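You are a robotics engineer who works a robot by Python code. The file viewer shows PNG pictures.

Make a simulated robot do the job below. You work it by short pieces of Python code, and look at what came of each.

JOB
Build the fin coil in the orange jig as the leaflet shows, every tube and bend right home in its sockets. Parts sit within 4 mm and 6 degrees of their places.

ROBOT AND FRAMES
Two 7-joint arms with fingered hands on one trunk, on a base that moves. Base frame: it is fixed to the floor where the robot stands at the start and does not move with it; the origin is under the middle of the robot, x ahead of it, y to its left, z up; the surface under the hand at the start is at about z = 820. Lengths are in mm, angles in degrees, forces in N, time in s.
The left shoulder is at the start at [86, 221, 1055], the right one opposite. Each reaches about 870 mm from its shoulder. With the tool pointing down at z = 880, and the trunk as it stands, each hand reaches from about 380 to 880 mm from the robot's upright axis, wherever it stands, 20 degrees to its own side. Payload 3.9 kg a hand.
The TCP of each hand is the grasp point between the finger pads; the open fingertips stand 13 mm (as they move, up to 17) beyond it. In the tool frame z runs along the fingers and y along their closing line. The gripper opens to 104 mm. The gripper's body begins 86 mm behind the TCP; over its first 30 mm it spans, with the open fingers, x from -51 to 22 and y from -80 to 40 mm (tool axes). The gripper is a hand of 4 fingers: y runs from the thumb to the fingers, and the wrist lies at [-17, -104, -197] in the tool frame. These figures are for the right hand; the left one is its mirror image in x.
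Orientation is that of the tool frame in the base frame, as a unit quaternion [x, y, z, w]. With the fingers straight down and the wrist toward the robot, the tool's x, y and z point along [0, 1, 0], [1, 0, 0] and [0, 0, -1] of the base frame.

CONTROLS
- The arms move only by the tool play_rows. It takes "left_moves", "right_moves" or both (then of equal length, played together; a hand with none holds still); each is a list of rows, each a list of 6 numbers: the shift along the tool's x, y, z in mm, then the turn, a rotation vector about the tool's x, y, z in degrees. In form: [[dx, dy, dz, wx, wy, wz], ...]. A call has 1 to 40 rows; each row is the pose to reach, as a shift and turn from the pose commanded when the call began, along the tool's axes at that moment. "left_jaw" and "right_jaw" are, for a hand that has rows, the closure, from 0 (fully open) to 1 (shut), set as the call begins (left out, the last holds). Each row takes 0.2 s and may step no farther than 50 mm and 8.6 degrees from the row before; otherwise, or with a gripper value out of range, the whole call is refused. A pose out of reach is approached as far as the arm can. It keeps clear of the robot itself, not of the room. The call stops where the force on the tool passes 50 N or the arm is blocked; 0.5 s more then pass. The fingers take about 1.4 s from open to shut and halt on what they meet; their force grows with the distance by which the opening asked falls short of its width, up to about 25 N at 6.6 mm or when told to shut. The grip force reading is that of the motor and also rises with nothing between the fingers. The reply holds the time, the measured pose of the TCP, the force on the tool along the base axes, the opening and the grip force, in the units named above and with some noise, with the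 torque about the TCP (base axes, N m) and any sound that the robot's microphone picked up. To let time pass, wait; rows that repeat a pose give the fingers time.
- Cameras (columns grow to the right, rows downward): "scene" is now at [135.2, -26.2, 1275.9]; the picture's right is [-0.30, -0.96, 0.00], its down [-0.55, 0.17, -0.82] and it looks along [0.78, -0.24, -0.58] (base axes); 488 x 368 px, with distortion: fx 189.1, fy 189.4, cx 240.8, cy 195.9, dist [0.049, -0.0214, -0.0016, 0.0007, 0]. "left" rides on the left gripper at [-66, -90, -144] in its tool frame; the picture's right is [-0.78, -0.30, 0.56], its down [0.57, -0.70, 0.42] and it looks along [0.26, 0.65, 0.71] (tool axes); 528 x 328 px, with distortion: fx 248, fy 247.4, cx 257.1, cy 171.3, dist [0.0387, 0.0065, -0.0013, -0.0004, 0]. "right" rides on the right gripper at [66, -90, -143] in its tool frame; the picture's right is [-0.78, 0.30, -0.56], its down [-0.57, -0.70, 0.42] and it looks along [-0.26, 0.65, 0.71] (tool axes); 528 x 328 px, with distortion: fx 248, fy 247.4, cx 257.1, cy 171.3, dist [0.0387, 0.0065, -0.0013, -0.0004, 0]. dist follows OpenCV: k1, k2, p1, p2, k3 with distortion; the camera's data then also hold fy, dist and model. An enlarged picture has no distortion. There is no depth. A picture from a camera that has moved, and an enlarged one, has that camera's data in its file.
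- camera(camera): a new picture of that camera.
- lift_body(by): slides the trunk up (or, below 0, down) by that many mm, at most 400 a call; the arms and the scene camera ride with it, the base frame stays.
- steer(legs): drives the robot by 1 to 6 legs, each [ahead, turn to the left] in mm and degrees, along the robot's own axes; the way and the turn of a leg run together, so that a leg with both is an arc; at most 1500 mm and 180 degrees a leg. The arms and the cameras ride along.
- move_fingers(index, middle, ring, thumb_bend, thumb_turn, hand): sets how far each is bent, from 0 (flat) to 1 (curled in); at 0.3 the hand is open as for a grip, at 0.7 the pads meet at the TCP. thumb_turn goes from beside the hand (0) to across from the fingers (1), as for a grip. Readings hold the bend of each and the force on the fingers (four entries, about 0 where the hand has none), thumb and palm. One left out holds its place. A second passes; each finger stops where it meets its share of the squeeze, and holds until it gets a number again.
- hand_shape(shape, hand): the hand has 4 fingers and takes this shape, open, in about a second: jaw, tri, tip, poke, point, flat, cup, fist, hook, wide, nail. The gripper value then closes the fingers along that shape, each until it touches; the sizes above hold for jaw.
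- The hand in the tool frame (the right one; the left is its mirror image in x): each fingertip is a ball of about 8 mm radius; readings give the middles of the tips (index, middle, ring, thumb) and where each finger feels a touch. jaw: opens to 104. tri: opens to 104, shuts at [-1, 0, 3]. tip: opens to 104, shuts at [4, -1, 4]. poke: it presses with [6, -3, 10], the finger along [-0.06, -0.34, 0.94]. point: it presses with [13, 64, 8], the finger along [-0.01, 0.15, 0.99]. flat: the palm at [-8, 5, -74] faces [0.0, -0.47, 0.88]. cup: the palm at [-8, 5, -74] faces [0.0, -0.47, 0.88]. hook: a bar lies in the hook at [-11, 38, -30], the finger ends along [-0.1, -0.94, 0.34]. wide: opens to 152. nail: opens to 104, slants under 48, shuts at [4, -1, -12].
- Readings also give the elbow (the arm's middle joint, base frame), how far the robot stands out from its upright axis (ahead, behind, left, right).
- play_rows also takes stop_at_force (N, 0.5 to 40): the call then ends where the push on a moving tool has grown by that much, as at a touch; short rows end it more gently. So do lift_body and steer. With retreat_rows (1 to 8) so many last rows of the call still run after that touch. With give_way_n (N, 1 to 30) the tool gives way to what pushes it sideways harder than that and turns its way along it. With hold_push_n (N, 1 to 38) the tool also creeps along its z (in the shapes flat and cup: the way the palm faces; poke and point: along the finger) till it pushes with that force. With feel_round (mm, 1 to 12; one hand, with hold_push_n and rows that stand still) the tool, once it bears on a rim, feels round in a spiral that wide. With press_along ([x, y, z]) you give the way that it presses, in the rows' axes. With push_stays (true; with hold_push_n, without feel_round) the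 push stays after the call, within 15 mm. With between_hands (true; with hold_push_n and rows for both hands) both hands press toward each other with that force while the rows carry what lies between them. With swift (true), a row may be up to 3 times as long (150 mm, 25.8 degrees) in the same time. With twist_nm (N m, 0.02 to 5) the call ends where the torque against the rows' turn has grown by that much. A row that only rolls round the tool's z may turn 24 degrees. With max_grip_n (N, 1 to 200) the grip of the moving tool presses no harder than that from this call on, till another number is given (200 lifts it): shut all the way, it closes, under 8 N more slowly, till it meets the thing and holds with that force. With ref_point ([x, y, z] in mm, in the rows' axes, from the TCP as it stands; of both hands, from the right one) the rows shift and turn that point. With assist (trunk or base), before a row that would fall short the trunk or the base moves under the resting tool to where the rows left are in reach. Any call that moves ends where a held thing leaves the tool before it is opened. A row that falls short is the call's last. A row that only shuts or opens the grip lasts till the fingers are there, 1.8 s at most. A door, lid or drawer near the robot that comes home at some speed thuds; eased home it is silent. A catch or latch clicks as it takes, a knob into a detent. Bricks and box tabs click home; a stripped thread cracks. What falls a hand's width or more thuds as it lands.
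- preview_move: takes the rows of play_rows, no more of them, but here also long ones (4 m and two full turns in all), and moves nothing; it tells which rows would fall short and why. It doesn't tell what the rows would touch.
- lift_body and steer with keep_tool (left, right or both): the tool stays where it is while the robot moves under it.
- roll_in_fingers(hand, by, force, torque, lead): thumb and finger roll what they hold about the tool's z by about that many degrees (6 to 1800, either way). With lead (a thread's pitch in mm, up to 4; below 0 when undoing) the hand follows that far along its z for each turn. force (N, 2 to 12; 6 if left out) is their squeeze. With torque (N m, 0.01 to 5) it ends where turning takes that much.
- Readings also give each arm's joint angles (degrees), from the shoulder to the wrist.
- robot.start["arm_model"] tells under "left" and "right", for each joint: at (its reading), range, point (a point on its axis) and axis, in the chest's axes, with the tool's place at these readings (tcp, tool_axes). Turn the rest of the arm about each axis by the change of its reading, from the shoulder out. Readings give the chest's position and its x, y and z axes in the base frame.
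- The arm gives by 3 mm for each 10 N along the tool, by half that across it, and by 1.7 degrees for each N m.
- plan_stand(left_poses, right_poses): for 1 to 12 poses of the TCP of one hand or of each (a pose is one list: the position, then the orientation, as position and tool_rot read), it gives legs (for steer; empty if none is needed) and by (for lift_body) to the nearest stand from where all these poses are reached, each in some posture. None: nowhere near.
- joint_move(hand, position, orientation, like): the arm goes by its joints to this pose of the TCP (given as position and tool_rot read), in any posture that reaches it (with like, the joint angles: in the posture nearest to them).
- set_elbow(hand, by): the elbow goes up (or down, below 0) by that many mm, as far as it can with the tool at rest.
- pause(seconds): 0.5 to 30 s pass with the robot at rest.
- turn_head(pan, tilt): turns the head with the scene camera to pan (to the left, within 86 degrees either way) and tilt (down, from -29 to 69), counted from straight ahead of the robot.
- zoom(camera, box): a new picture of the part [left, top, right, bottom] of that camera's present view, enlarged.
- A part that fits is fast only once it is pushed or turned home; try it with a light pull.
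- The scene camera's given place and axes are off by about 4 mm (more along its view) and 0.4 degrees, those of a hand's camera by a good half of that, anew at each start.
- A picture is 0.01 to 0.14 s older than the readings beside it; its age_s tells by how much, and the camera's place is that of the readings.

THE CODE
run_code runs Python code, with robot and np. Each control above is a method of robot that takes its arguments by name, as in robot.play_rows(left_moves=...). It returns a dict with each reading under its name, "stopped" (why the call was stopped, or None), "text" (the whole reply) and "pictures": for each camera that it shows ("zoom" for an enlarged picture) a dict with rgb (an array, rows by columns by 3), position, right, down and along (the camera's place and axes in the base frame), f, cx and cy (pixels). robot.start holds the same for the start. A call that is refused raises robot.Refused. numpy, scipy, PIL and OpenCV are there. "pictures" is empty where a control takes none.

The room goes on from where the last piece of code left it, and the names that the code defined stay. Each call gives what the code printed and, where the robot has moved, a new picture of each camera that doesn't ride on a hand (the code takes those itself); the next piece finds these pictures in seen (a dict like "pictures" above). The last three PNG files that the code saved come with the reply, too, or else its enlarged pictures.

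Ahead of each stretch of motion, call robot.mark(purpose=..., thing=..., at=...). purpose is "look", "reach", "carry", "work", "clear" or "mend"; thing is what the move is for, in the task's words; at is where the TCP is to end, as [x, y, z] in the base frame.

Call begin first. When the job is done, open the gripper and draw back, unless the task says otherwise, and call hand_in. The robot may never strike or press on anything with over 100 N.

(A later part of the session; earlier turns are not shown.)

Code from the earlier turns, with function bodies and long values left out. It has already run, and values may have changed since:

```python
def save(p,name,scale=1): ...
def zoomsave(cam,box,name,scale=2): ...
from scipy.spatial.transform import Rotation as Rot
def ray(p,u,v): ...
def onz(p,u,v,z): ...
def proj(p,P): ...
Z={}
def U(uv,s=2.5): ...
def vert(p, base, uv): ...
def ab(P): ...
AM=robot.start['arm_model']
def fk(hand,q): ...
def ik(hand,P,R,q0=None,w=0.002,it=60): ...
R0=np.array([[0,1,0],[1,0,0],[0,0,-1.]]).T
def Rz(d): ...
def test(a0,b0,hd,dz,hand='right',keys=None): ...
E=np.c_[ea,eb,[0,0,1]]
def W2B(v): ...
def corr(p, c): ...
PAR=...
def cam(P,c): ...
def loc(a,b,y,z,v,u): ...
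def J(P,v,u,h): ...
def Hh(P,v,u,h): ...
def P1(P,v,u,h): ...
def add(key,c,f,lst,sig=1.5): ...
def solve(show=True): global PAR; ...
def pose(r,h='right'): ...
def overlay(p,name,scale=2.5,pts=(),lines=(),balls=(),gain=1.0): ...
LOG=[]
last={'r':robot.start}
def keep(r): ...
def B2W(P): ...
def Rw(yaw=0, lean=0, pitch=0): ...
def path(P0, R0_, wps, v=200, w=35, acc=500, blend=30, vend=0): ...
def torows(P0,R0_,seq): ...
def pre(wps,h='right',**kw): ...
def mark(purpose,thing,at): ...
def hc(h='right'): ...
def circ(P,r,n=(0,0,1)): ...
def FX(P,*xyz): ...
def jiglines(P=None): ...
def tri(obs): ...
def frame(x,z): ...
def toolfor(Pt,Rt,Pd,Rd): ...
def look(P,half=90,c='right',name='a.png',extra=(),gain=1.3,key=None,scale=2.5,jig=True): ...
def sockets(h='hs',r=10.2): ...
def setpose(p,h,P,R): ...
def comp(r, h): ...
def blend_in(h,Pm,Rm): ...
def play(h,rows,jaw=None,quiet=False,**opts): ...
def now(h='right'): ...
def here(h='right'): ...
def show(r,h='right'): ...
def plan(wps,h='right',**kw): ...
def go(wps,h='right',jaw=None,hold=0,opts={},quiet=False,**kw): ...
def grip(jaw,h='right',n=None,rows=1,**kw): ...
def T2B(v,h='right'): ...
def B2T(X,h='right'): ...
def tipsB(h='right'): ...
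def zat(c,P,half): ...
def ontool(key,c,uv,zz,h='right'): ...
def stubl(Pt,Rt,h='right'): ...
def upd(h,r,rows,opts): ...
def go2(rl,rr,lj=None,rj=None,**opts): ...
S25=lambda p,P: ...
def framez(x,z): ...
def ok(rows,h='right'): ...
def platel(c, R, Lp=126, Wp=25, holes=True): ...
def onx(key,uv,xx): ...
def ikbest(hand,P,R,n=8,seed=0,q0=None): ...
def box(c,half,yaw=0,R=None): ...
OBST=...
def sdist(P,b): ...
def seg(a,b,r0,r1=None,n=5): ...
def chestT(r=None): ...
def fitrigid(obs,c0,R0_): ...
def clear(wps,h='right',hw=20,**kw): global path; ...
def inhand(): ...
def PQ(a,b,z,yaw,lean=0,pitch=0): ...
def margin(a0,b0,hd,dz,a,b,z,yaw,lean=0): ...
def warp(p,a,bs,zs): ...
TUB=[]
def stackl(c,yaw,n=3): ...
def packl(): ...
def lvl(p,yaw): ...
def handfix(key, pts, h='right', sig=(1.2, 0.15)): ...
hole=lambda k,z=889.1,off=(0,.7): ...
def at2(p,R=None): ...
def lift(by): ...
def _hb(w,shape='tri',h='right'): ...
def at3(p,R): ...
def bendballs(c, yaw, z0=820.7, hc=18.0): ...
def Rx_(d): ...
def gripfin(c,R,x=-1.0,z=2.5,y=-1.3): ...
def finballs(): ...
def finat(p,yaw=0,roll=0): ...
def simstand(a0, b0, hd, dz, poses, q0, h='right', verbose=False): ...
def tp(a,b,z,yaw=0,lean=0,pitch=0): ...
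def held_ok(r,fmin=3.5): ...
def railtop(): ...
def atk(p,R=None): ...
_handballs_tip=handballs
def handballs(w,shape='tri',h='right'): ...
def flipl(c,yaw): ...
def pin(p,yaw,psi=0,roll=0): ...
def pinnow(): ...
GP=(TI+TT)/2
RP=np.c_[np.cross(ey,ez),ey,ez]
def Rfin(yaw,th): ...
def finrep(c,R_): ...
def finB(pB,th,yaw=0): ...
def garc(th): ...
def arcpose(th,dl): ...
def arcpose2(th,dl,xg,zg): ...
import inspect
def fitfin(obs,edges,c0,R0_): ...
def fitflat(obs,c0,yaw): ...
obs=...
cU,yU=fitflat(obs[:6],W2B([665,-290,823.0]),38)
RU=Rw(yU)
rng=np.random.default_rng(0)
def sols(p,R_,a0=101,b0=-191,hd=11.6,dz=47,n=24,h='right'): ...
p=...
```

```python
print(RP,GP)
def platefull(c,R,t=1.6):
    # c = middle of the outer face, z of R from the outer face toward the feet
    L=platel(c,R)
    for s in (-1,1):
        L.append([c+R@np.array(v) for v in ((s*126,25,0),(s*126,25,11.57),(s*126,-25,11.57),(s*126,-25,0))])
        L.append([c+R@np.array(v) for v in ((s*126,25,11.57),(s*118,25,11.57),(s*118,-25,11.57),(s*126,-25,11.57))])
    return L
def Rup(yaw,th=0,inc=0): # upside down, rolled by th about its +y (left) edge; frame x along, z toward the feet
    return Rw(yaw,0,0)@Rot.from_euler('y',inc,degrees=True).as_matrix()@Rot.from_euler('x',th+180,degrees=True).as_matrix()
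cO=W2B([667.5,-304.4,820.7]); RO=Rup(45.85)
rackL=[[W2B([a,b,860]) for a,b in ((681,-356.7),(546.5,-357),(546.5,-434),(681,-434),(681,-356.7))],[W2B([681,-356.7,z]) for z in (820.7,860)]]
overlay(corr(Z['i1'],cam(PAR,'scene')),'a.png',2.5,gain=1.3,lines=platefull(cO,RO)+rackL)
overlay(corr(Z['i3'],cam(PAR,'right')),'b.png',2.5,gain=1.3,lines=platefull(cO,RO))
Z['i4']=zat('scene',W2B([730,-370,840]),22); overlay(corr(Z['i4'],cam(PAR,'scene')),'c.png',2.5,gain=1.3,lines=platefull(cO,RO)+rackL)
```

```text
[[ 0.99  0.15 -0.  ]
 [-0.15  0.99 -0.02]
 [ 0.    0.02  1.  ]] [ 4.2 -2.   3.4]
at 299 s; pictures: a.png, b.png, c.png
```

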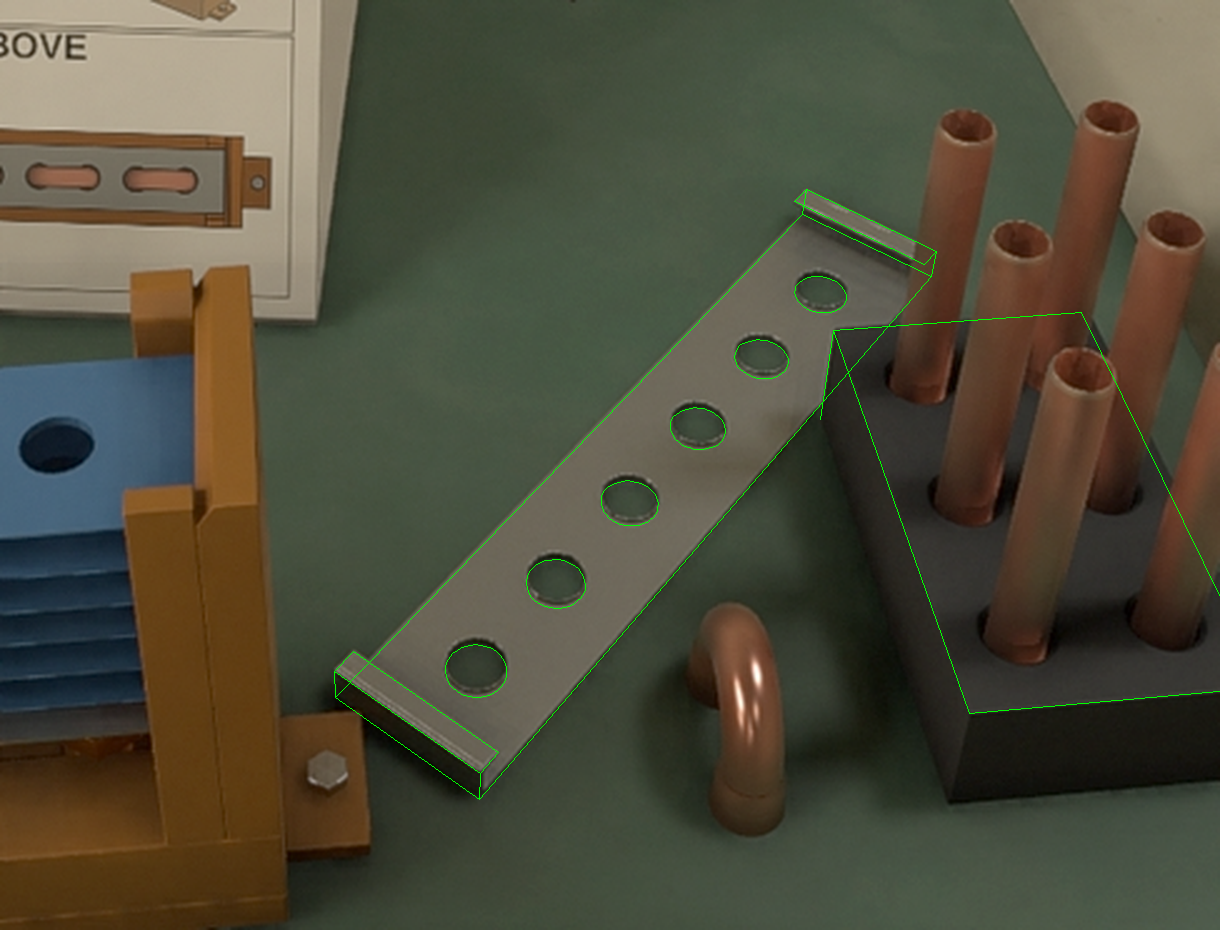

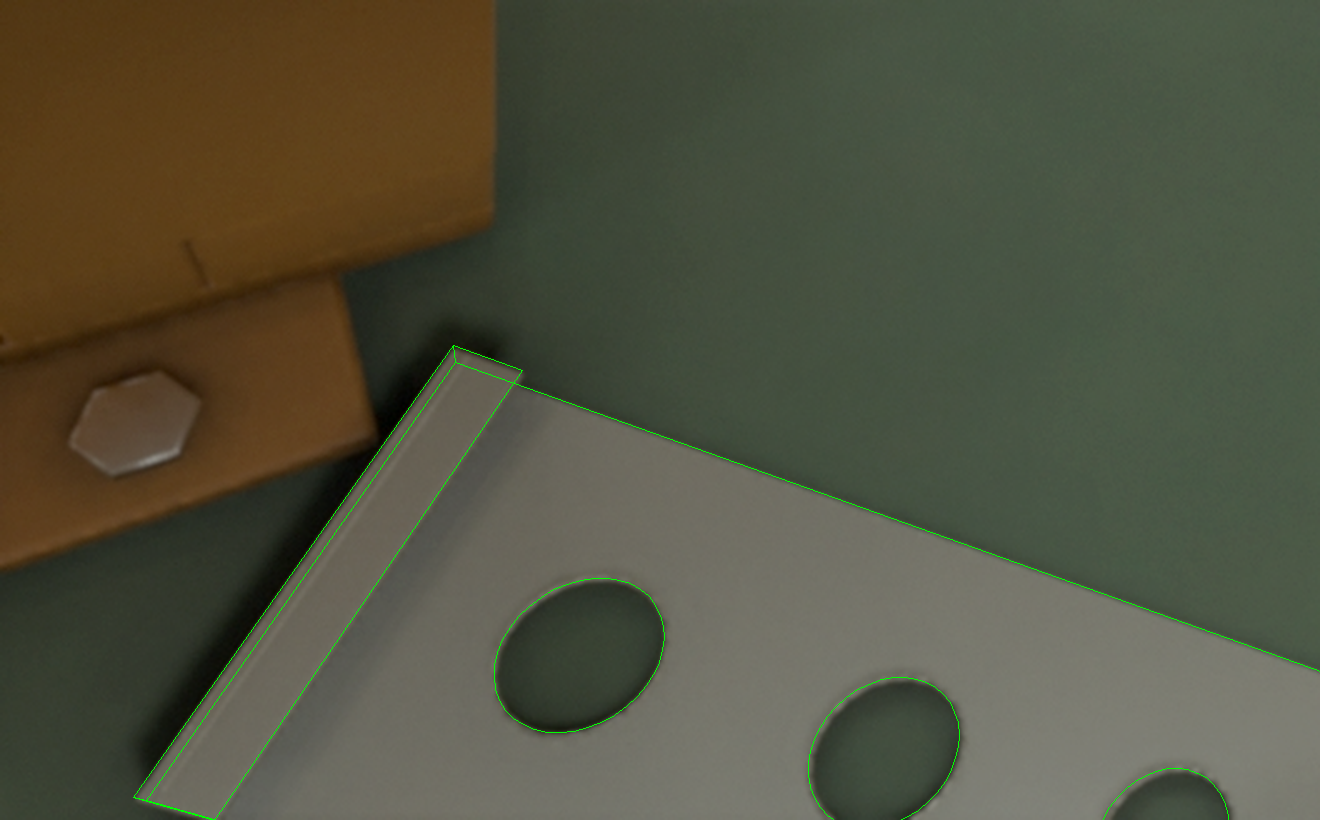

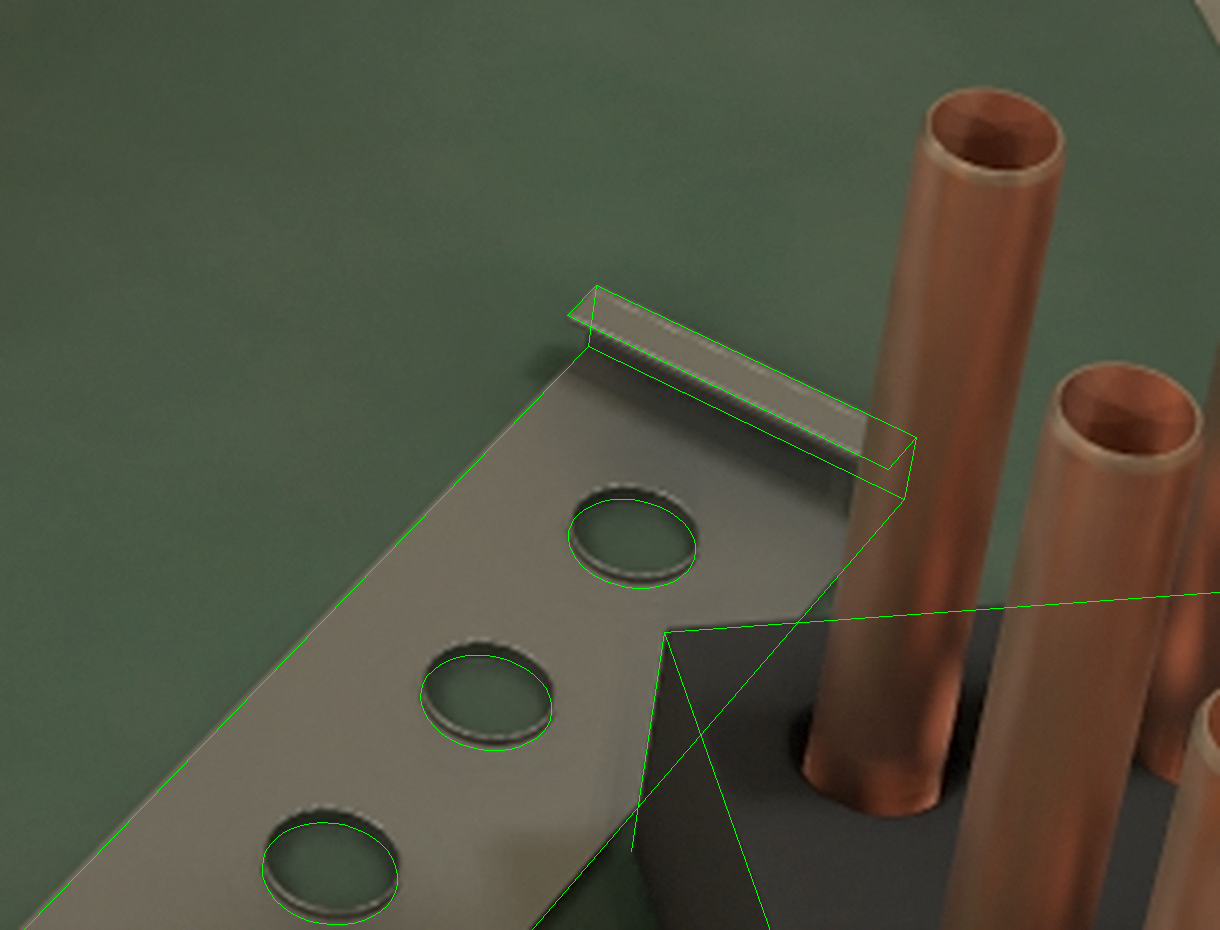

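```python
C1=cO+RO@np.array([126,-25,0]); Kc=W2B([681.3,-356.8,859.5]); print(B2W(C1))
for i,t in enumerate(TUB): OBST['tube%d'%i]=(np.array([t[0],t[1],890.]),np.array([8,8,67.5]),np.eye(3))
OBST.pop('tubes',None); OBST['rack']=(np.array([614,-395.5,840.]),np.array([67.5,39,20.]),np.eye(3)); OBST['bend2']=(np.array([570,-304,843.]),np.array([29,10,23.]),Rz(3))
def ppose(yaw,th,h):
    R_=Rup(yaw,th,-np.degrees(np.arcsin(h/252))); return C1-R_@np.array([126,-25,0]),R_
def hpose(yaw,th,h,lean,n=9.3,x=-122):
    c,R_=ppose(yaw,th,h); Rh=R_@Rx_(180)@Rot.from_euler('y',-lean,degrees=True).as_matrix()@RP.T
    return (B2W(c+R_@np.array([x,0,n])-Rh@GP),Rh)
from scipy.optimize import brentq
def touchyaw(th,h):
    y=brentq(lambda y:(ppose(y,th,h)[1].T@(Kc-ppose(y,th,h)[0]))[2],15,60); c,R_=ppose(y,th,h); return y,R_.T@(Kc-c)
def hdist(pose_,w=46,shape='tip',lim=15,skip=()):
    Pb,rb,nm=handballs(w/2+8,shape,'right'); Pa=(W2B(pose_[0])+Pb@pose_[1].T)@E; o={}
    for k,b in OBST.items():
        if k in skip: continue
        d=sdist(Pa,b)-rb
        for j in np.where(d<lim)[0]: o[(k,nm[j])]=min(o.get((k,nm[j]),99),round(float(d[j]),1))
    return o
for th,h in ((55,12),(60,14),(65,16),(65,20)): print(th,h,touchyaw(th,h))
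for lean in (-15,-25):
    print('lean',lean,'grasp',hpose(45.85,0,0,lean)[0],hdist(hpose(45.85,0,0,lean),60))
for lean in (-20,0,15,30):
    y=touchyaw(62,15)[0]; ps=hpose(y,62,15,lean); print('lean',lean,'end',ps[0],hdist(ps))
    for dz in (47,150,250):
        for a0 in (101,170):
            s=[t for t in sols(*ps,a0=a0,dz=dz,n=8) if t[1][2]<0 and t[1][5]<0]; print('   ',a0,dz,s[:1])
```

```text
[ 594.51 -198.7   820.7 ]
55 12 (35.50480780772782, array([-54.76,  11.9 ,  -0.  ]))
60 14 (34.048512776187245, array([-55.47,   8.21,  -0.  ]))
65 16 (32.812936755364, array([-56.01,   5.12,  -0.  ]))
65 20 (32.381341194224326, array([-56.51,   1.91,  -0.  ]))
lean -15 grasp [ 759.65 -392.07  832.16] {('table', 'thumb'): 1.4, ('table', 'index'): 1.3}
lean -25 grasp [ 759.87 -392.27  831.22] {('crate', 'wrist'): 10.3, ('table', 'thumb'): 1.6, ('table', 'index'): 1.1}
lean -20 end [ 732.07 -409.07  861.83] {('table', 'index'): 3.9}
    101 47 [(13, array([  82.,   48.,  -89.,   48.,  109., -102.,   14.]), array([ 514., -460., 1114.]))]
    170 47 [(19, array([ 83.,  66., -91.,  81., 112., -96.,  28.]), array([ 547., -539., 1145.]))]
    101 150 [(17, array([ 71.,  32., -79.,  25.,  95., -98.,   5.]), array([ 514., -403., 1141.]))]
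    170 150 [(25, array([ 70.,  59., -87.,  74., 104., -90.,  26.]), array([ 557., -524., 1186.]))]
    101 250 []
    170 250 [(30, array([ 60.,  46., -83.,  57.,  97., -85.,  20.]), array([ 558., -487., 1217.]))]
lean 0 end [ 732.82 -407.43  862.59] {('table', 'index'): 3.9}
    101 47 [(17, array([ 87.,  51., -97.,  63., 101., -98.,  11.]), array([ 512., -465., 1135.]))]
    170 47 [(20, array([ 89.,  64., -98.,  90., 102., -95.,  24.]), array([ 553., -524., 1162.]))]
    101 150 [(23, array([ 75.,  42., -92.,  53.,  92., -92.,  10.]), array([ 515., -445., 1169.]))]
    170 150 [(26, array([ 75.,  58., -95.,  83.,  93., -89.,  24.]), array([ 564., -513., 1200.]))]
    101 250 []
    170 250 [(31, array([ 64.,  47., -91.,  69.,  85., -84.,  21.]), array([ 563., -484., 1229.]))]
lean 15 end [ 732.99 -406.04  863.01] {('table', 'index'): 3.9}
    101 47 [(20, array([  89.,   53., -101.,   75.,   92.,  -95.,   10.]), array([ 509., -472., 1147.]))]
    170 47 [(20, array([  92.,   64., -102.,   97.,   93.,  -95.,   22.]), array([ 555., -518., 1170.]))]
    101 150 [(25, array([ 76.,  45., -96.,  66.,  84., -90.,  11.]), array([ 513., -456., 1180.]))]
    170 150 [(26, array([ 77.,  57., -99.,  90.,  83., -89.,  23.]), array([ 566., -507., 1206.]))]
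    101 250 [(31, array([ 64.,  31., -90.,  44.,  74., -84.,   5.]), array([ 501., -409., 1200.]))]
    170 250 [(35, array([  76.,   44., -112.,   77.,   87.,  -75.,   23.]), array([ 581., -458., 1271.]))]
lean 30 end [ 732.82 -404.61  863.28] {('table', 'index'): 3.9}
    101 47 [(23, array([  92.,   54., -105.,   86.,   83.,  -92.,   10.]), array([ 505., -477., 1159.]))]
    170 47 [(23, array([  96.,   63., -109.,  106.,   84.,  -92.,   20.]), array([ 555., -510., 1185.]))]
    101 150 [(26, array([ 76.,  47., -99.,  77.,  72., -89.,  11.]), array([ 511., -467., 1184.]))]
    170 150 [(25, array([  78.,   56., -102.,   98.,   72.,  -90.,   23.]), array([ 567., -505., 1206.]))]
    101 250 [(32, array([ 64.,  35., -94.,  59.,  63., -83.,   8.]), array([ 499., -433., 1204.]))]
    170 250 [(29, array([ 64.,  47., -98.,  84.,  63., -86.,  22.]), array([ 564., -484., 1228.]))]
at 299 s; pictures: none, as the robot has not moved
```

```python
gp=hpose(45.85,0,0,-17,n=9.0)
mark('mend','second grey plate',gp[0])
r=lift(100)
r=keep(robot.hand_shape(shape='tip',hand='right')); show(r)
up=B2W(-gp[1][:,2])
wps=[(gp[0]+up*95+[0,10,10],gp[1]),(gp[0]+up*25,gp[1])]
print(clear(wps,hw=42,shape='tip',v=220,lim=25))
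print(clear(wps+[gp],hw=38,shape='tip',v=220,lim=25))
```

```text
t 300.6 stop None | est [ 695.07 -249.71 1110.48] meas [ 696.36 -249.17 1110.1 ] rot [  0.62   1.15 -39.93] | F [-1.04  0.02 -0.5 ] T [ 0.03  0.01 -0.01] | w 39.9 ff [0.1, 0.0, 0.0, 0.0, 0.1, 0.0]
   tips [[9.0, 27.7, 4.8], [-10.7, 26.8, 4.6], [-30.2, -6.3, -54.0], [-0.2, -28.1, 2.9]] touch None q [98.9, 88.0, -87.3, 122.4, 91.8, -50.9, 31.5] elbow [ 402.26 -599.01 1315.1 ] chest z 1193.6
   >> stops so far: 1
t 301.5 stop None | est [ 695.07 -249.71 1110.48] meas [ 694.9  -248.43 1110.9 ] rot [  0.62   1.15 -39.93] | F [-0.45 -0.23 -0.3 ] T [ 0.03 -0.   -0.04] | w 98.0 ff [0.1, 0.0, 0.0, 0.0, 0.1, 0.1]
   tips [[11.8, 56.3, 3.5], [-10.1, -3.7, -41.5], [-30.2, -6.3, -54.0], [0.2, -59.6, 2.0]] touch None q [99.0, 88.1, -87.2, 122.4, 91.8, -50.9, 31.5] elbow [ 401.57 -597.65 1316.1 ] chest z 1193.6
   >> stops so far: 1
10 rows; near: {('table', 'index'): (24.7, 9)} | end q [ 67.  78. -88.  85. 130. -34. -23.]
True
11 rows; near: {('crate', 'forearm'): (13.3, 10), ('table', 'thumb'): (1.1, 10), ('table', 'index'): (0.9, 10), ('tube3', 'cam'): (19.3, 10)} | end q [ 65.  76. -89.  84. 130. -31. -24.]
True
at 302 s; pictures: scene
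```

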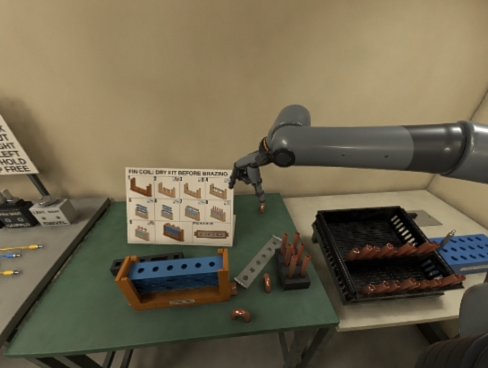

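```python
r=go(wps,jaw=0.42,v=220)
P,R=now(); balls=[(P+R@np.array(r['right_fingertips'][i]),8) for i in (0,3)]
Z['j1']=zat('scene',W2B([735,-370,840]),28); overlay(corr(Z['j1'],cam(PAR,'scene')),'a.png',2.5,gain=1.3,lines=platefull(cO,RO)+rackL,balls=balls)
Z['j2']=setpose(robot.camera(camera='right')['pictures']['right'],'right',*now()); overlay(corr(Z['j2'],cam(PAR,'right')),'b.png',2.5,gain=1.3,lines=platefull(cO,RO)+rackL,balls=balls)
Z['j3']=zat('right',W2B([740,-375,830]),70); overlay(corr(Z['j3'],cam(PAR,'right')),'c.png',2.5,gain=1.3,lines=platefull(cO,RO)+rackL,balls=balls)
```

```text
!! off estimate [-0.7   3.17  0.02] [ 0.09 -0.02 -0.4 ]
t 304.0 stop None | est [ 764.13 -394.9   855.66] meas [ 763.9  -394.39  855.6 ] rot [  6.81  15.97 -36.46] | F [-0.13 -0.66  0.7 ] T [0.02 0.02 0.04] | w 61.1 ff [0.0, 0.0, 0.0, 0.0, 0.0, 0.0]
   tips [[9.9, 36.8, 3.6], [-10.8, -2.7, -45.8], [-30.2, -6.3, -54.0], [0.9, -38.5, 2.6]] touch None q [65.7, 78.2, -86.1, 85.7, 127.7, -33.6, -21.2] elbow [ 432.7  -600.82 1211.2 ] chest z 1193.4
   >> stops so far: 1
at 304 s; pictures: scene, a.png, b.png, c.png
```

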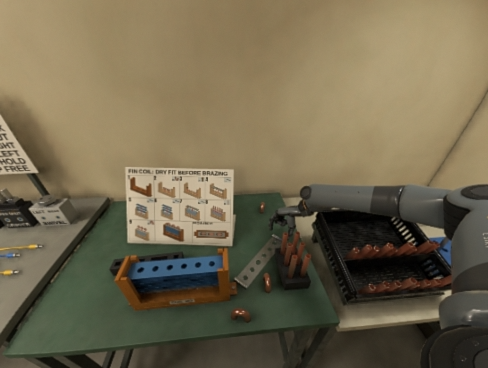

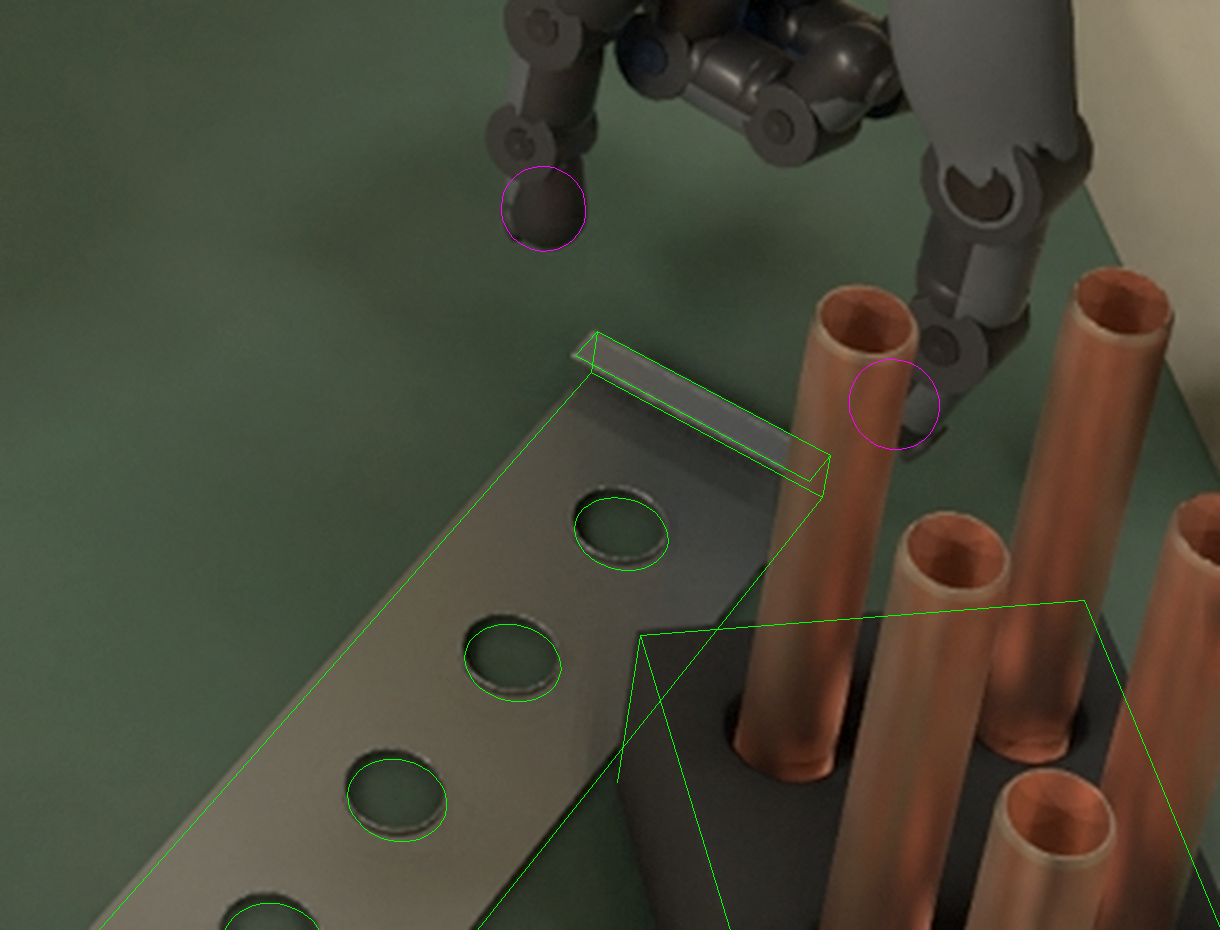

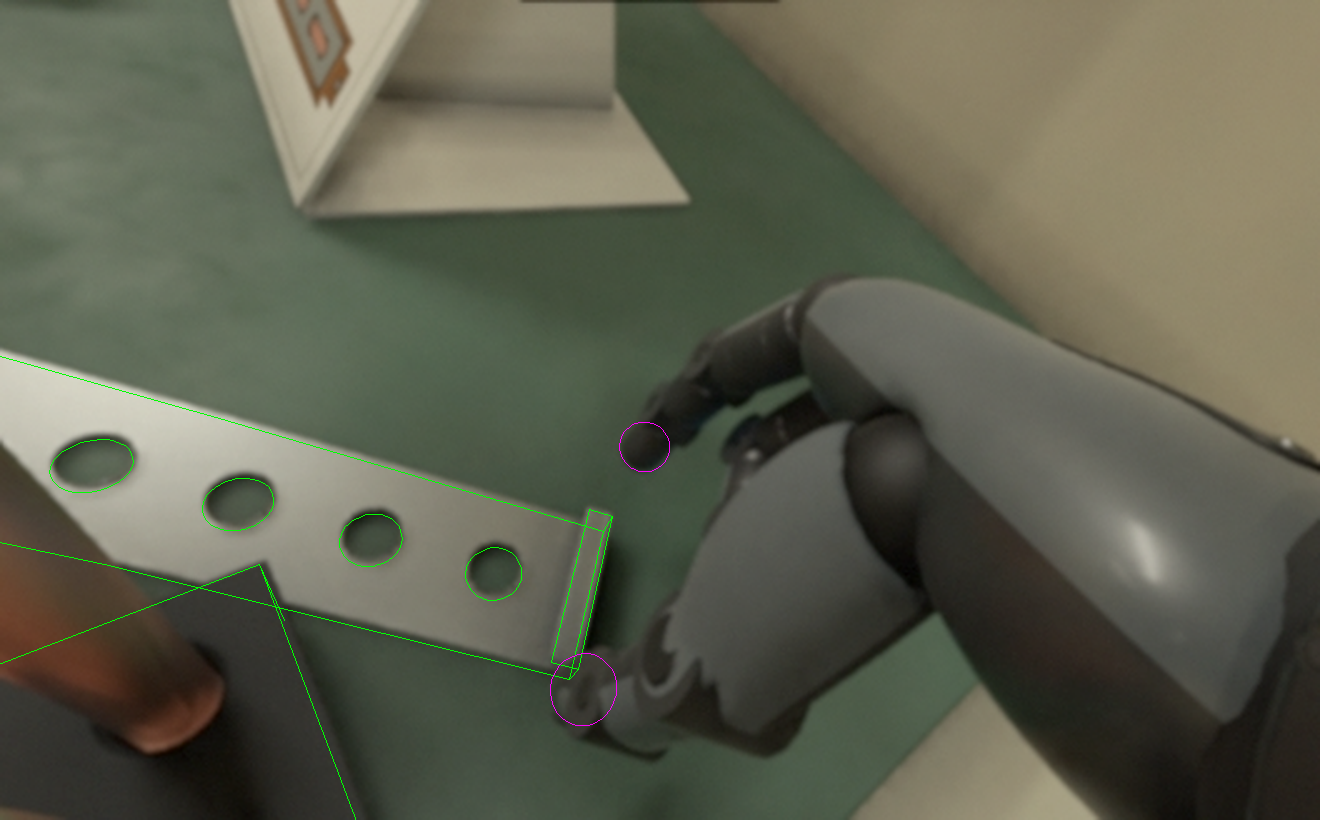

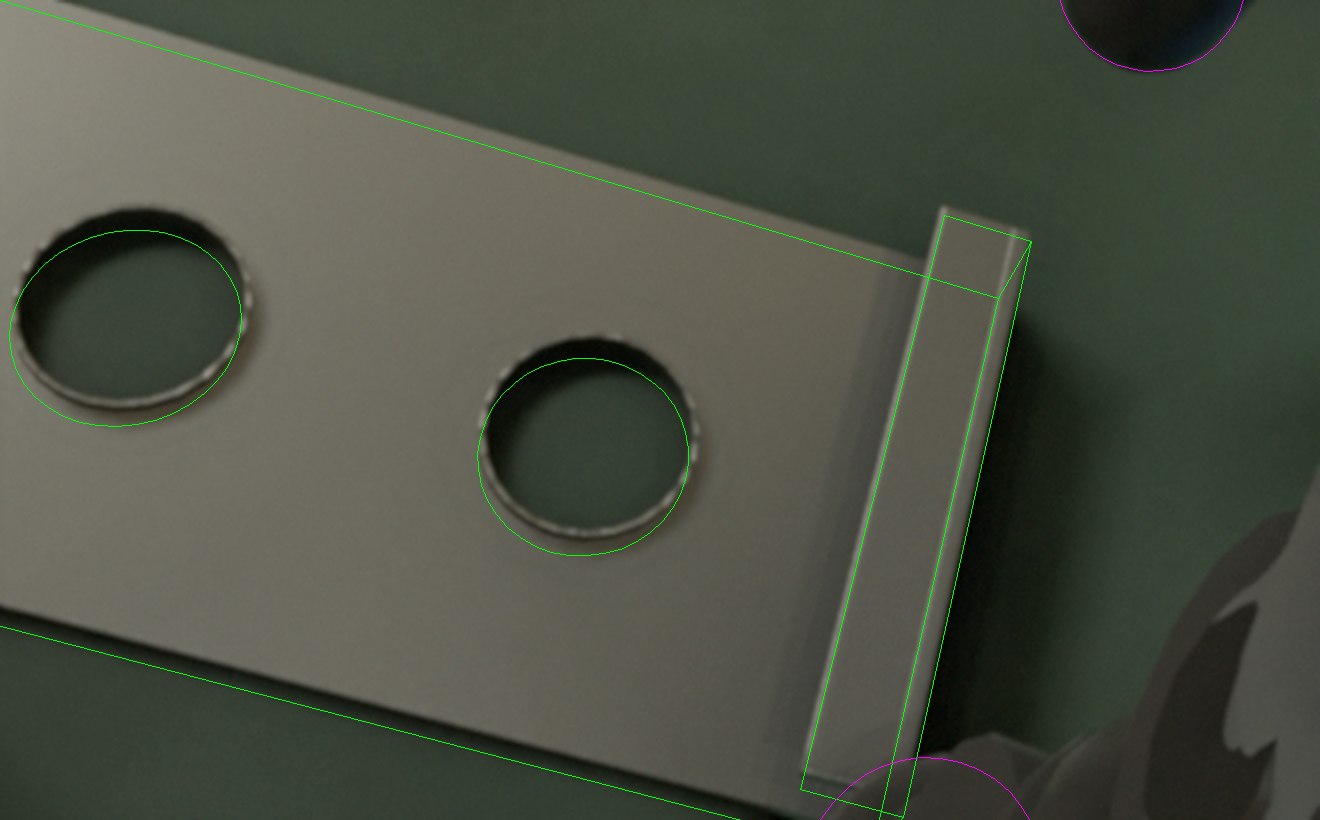

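```python
cO=cO+RO@np.array([0,-0.9,0]); C1=cO+RO@np.array([126,-25,0])
gp=hpose(45.85,0,0,-17,n=8.3)
for t in ((9.5,30.6,4.4),(0,-31,2.9)): print(RO.T@(W2B(gp[0])+gp[1]@np.array(t)-cO))
r=go([(gp[0]+up*6,gp[1])],v=60)
r=go([gp],v=12,opts=dict(stop_at_force=2))
P,R=now()
for i in (0,3): print(RO.T@(P+R@np.array(r['right_fingertips'][i])-cO))
balls=[(P+R@np.array(r['right_fingertips'][i]),8) for i in (0,3)]
Z['j4']=zat('right',W2B([755,-389,830]),50); overlay(corr(Z['j4'],cam(PAR,'right')),'c.png',2.5,gain=1.5,lines=platefull(cO,RO)+rackL,balls=balls)
```

```text
[-121.51  -33.04    8.09]
[-121.83   29.31    8.27]
t 305.0 stop None | est [ 761.37 -393.02  837.03] meas [ 760.69 -394.05  837.5 ] rot [  6.87  15.93 -36.9 ] | F [ 0.51 -0.69 -0.5 ] T [0.01 0.02 0.02] | w 61.1 ff [0.1, 0.1, 0.1, 0.0, 0.0, 0.0]
   tips [[9.9, 36.8, 3.6], [-10.8, -2.7, -45.8], [-30.2, -6.3, -54.0], [0.9, -38.5, 2.6]] touch None q [64.6, 76.3, -87.0, 84.1, 129.2, -32.2, -23.7] elbow [ 437.15 -594.89 1203.5 ] chest z 1193.9
   >> stops so far: 1
t 307.2 stop stopped in row 3 (right hand): the force on the tool changed by as much as was asked; the commanded pose now lies on the row's line, as far along as the tool got | est [ 759.52 -392.27  832.42] meas [ 759.69 -391.62  832.3 ] rot [  6.94  15.91 -36.85] | F [1.14 0.01 1.  ] T [-0.01  0.01  0.  ] | w 61.4 ff [0.0, 0.1, 0.0, 0.1, 0.7, 0.0]
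   tips [[9.9, 36.8, 3.6], [-10.8, -2.7, -45.8], [-30.2, -6.3, -54.0], [0.9, -38.5, 2.6]] touch [None, None, None, [-7.2, -41.9, 11.8]] q [64.1, 75.9, -87.0, 84.1, 128.9, -31.7, -23.6] elbow [ 436.25 -592.44 1201.6 ] chest z 1193.9
   >> stops so far: 1
   >> stopped in row 3 (right hand): the force on the tool changed by as much as was asked; the commanded pose now lies on the row's line, as far along as the tool got
[-122.26  -38.08   10.23]
[-119.93   37.73   10.49]
at 307 s; pictures: scene, c.png
```

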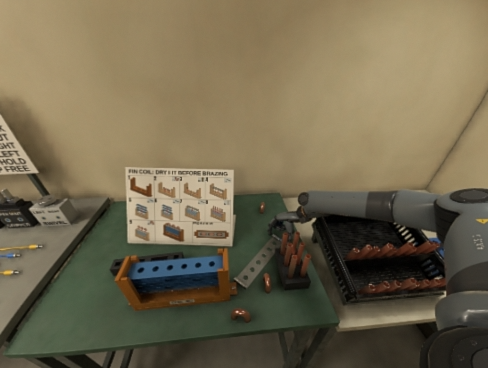

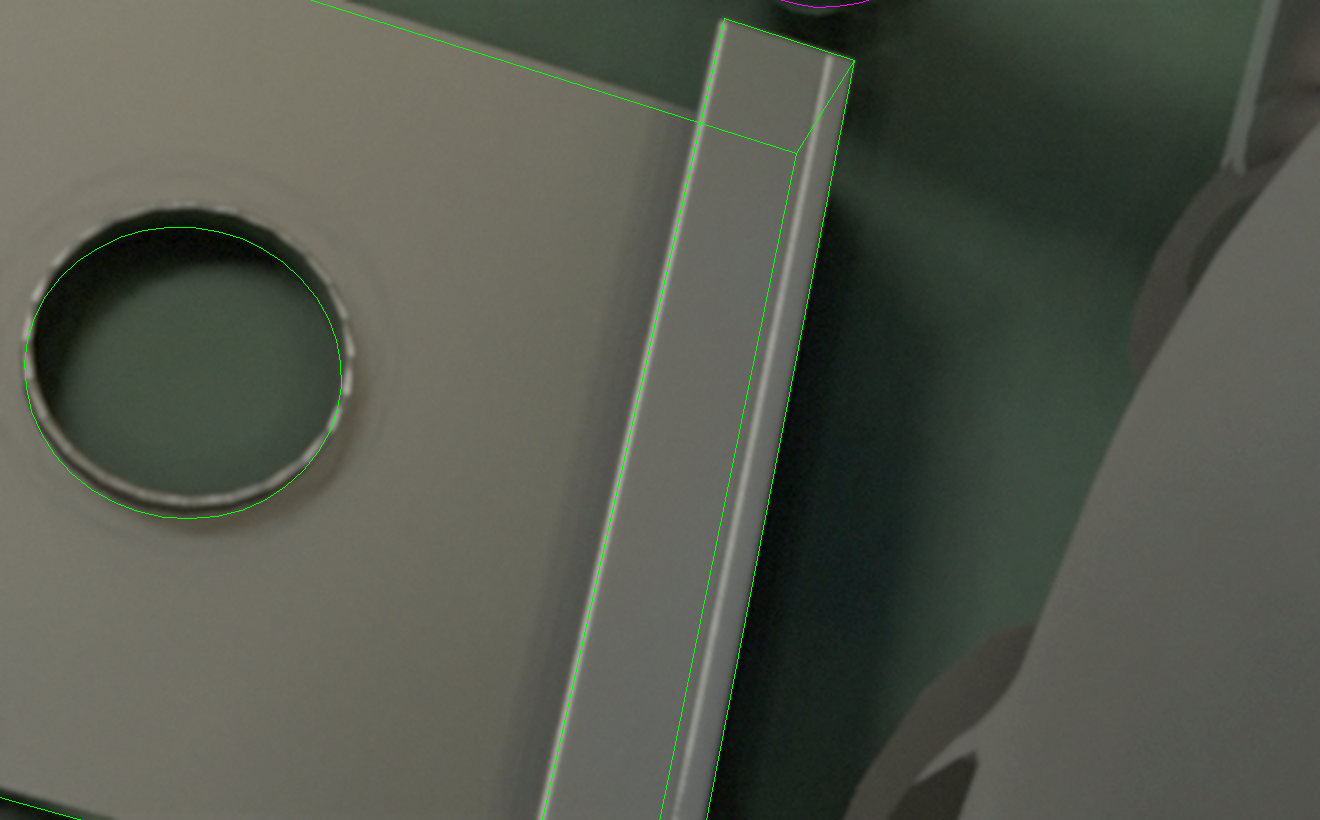

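```python
for lean in (-17,-12,-9,-6,-3,0):
    print(lean,hdist(hpose(45.85,0,0,lean,n=9.3),46,lim=25,skip=('table',)))
P,R=now(); Z['j5']=zat('scene',P+R@np.array([40,-70,-110]),40)
overlay(corr(Z['j5'],cam(PAR,'scene')),'a.png',2.5,gain=1.3,balls=[(P+R@np.array([70,-99,-153.]),25)])
for lean,th,h in ((-6,0,0),(-6,10,5),(-6,20,8),(-3,30,10),(0,45,12),(5,62,15)):
    y=45.85 if th<25 else {30:44,45:39,62:33.5}[th]
    print(lean,th,hdist(hpose(y,th,h,lean),46,lim=25))
```

```text
-17 {('tube3', 'cam'): 19.6}
-12 {('tube3', 'cam'): 15.3}
-9 {('tube0', 'cam'): 24.4, ('tube3', 'cam'): 12.7}
-6 {('tube0', 'cam'): 18.3, ('tube3', 'cam'): 9.7, ('tube4', 'cam'): 18.8}
-3 {('tube0', 'cam'): 13.0, ('tube1', 'cam'): 17.2, ('tube3', 'cam'): 7.6, ('tube4', 'cam'): 12.6}
0 {('tube0', 'cam'): 8.8, ('tube1', 'cam'): 8.9, ('tube3', 'wrist'): 23.3, ('tube3', 'cam'): 7.4, ('tube4', 'cam'): 7.4}
-6 0 {('table', 'thumb'): 1.2, ('table', 'index'): 1.4, ('tube0', 'cam'): 18.3, ('tube3', 'cam'): 9.7, ('tube4', 'cam'): 18.8}
-6 10 {('table', 'thumb'): 15.4, ('table', 'index'): 4.8}
-6 20 {('table', 'index'): 5.9}
-3 30 {('table', 'index'): 5.9}
0 45 {('table', 'index'): 4.6}
5 62 {('table', 'index'): 3.9, ('table', 'middle'): 23.0}
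at 307 s; pictures: a.png
```

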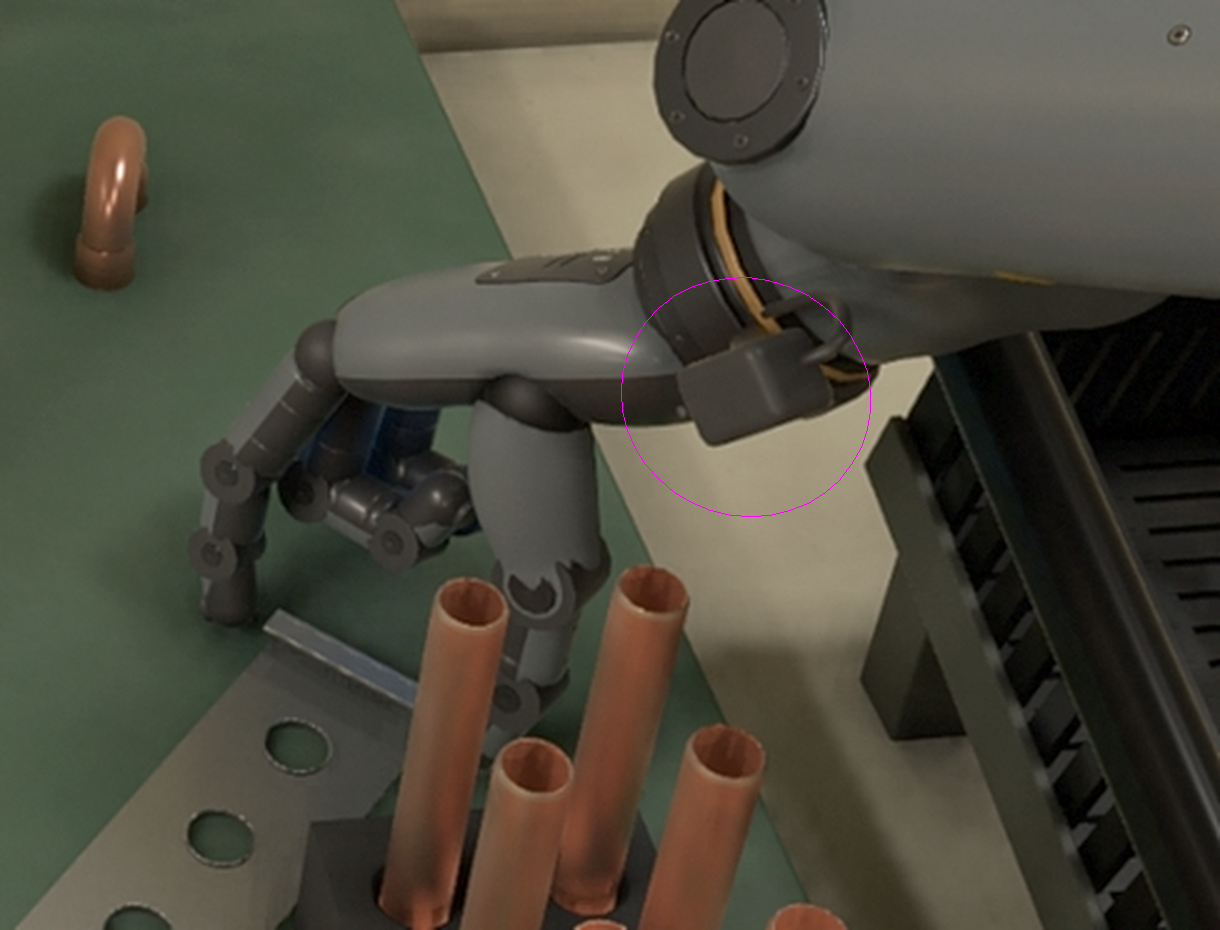

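```python
def hp2(yaw,th,h,lean,n=9.3,x=-122,dp=0.6):
    c,R_=ppose(yaw,th,h); Rh=R_@Rx_(180+dp)@Rot.from_euler('y',-lean,degrees=True).as_matrix()@RP.T
    return (B2W(c+R_@np.array([x,0,n])-Rh@(GP+[0,1.0,0])),Rh)
r=go([hp2(45.85,0,0,-8,n=11.0),hp2(45.85,0,0,0,n=10.6)],v=40,w=25)
r=go([hp2(45.85,0,0,0,n=7.6)],v=8,opts=dict(stop_at_force=1.5))
P,R=now()
for i in (0,3): print(RO.T@(P+R@np.array(r['right_fingertips'][i])-cO))
r=grip(0.64,n=9,rows=6)
P,R=now()
for i in (0,3): print(RO.T@(P+R@np.array(r['right_fingertips'][i])-cO), None if r['right_touch'] is None or r['right_touch'][i] is None else RO.T@(P+R@np.array(r['right_touch'][i])-cO))
balls=[(P+R@np.array(r['right_fingertips'][i]),8) for i in (0,3)]
Z['j6']=zat('right',W2B([750,-385,830]),75); overlay(corr(Z['j6'],cam(PAR,'right')),'c.png',2.5,gain=1.5,lines=platefull(cO,RO)+rackL,balls=balls)
Z['j7']=zat('scene',W2B([755,-385,835]),16); overlay(corr(Z['j7'],cam(PAR,'scene')),'a.png',2.5,gain=1.5,lines=platefull(cO,RO)+rackL,balls=balls)
```

```text
t 308.5 stop None | est [ 759.11 -392.21  834.35] meas [ 759.44 -392.94  833.1 ] rot [ -0.44   0.07 -37.51] | F [ 0.54 -0.06  0.3 ] T [ 0.01 -0.01 -0.03] | w 61.6 ff [0.1, 0.0, 0.0, 0.0, 0.0, 0.1]
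   tips [[9.9, 36.8, 3.6], [-10.8, -2.7, -45.8], [-30.2, -6.3, -54.0], [0.9, -38.5, 2.6]] touch None q [77.8, 79.9, -112.3, 100.8, 71.7, -11.9, 26.7] elbow [ 430.53 -594.99 1240.8 ] chest z 1193.9
   >> stops so far: 1
t 309.6 stop stopped in row 2 (right hand): the force on the tool changed by as much as was asked; the commanded pose now lies on the row's line, as far along as the tool got | est [ 759.38 -391.58  832.66] meas [ 760.   -391.23  832.7 ] rot [ -0.35  -0.11 -37.66] | F [ 0.66 -0.13  0.4 ] T [-0.01  0.04  0.  ] | w 61.7 ff [0.0, 0.0, 0.0, 0.1, 0.5, 0.1]
   tips [[9.9, 36.8, 3.6], [-10.8, -2.7, -45.8], [-30.2, -6.3, -54.0], [0.9, -38.5, 2.6]] touch [None, None, None, [4.0, -43.9, 13.2]] q [77.4, 79.7, -112.1, 100.6, 71.5, -11.9, 26.9] elbow [ 431.75 -597.45 1237.7 ] chest z 1193.8
   >> stops so far: 1
   >> stopped in row 2 (right hand): the force on the tool changed by as much as was asked; the commanded pose now lies on the row's line, as far along as the tool got
[-122.11  -38.4     8.51]
[-120.28   37.42    9.16]
t 311.5 stop None | est [ 759.52 -391.55  832.66] meas [ 760.29 -391.15  832.7 ] rot [ -0.41  -0.09 -37.58] | F [-0.26 -0.04  0.59] T [-0.02 -0.04  0.  ] | w 41.8 ff [10.1, 0.0, 0.0, 0.0, 9.2, 0.0]
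   tips [[9.4, 24.6, 4.2], [-11.0, -2.9, -56.3], [-30.3, -6.4, -62.6], [-1.4, -31.8, 2.8]] touch [[9.5, 21.9, 3.6], None, None, [-0.6, -27.8, 0.5]] q [77.3, 79.7, -112.0, 100.6, 71.3, -11.8, 27.1] elbow [ 430.56 -597.68 1239.7 ] chest z 1193.9
   >> stops so far: 1
[-120.98  -26.38    7.88] [-120.49  -23.72    8.46]
[-123.56   31.      8.97] [-123.33   26.94   11.3 ]
at 311 s; pictures: scene, c.png, a.png
```

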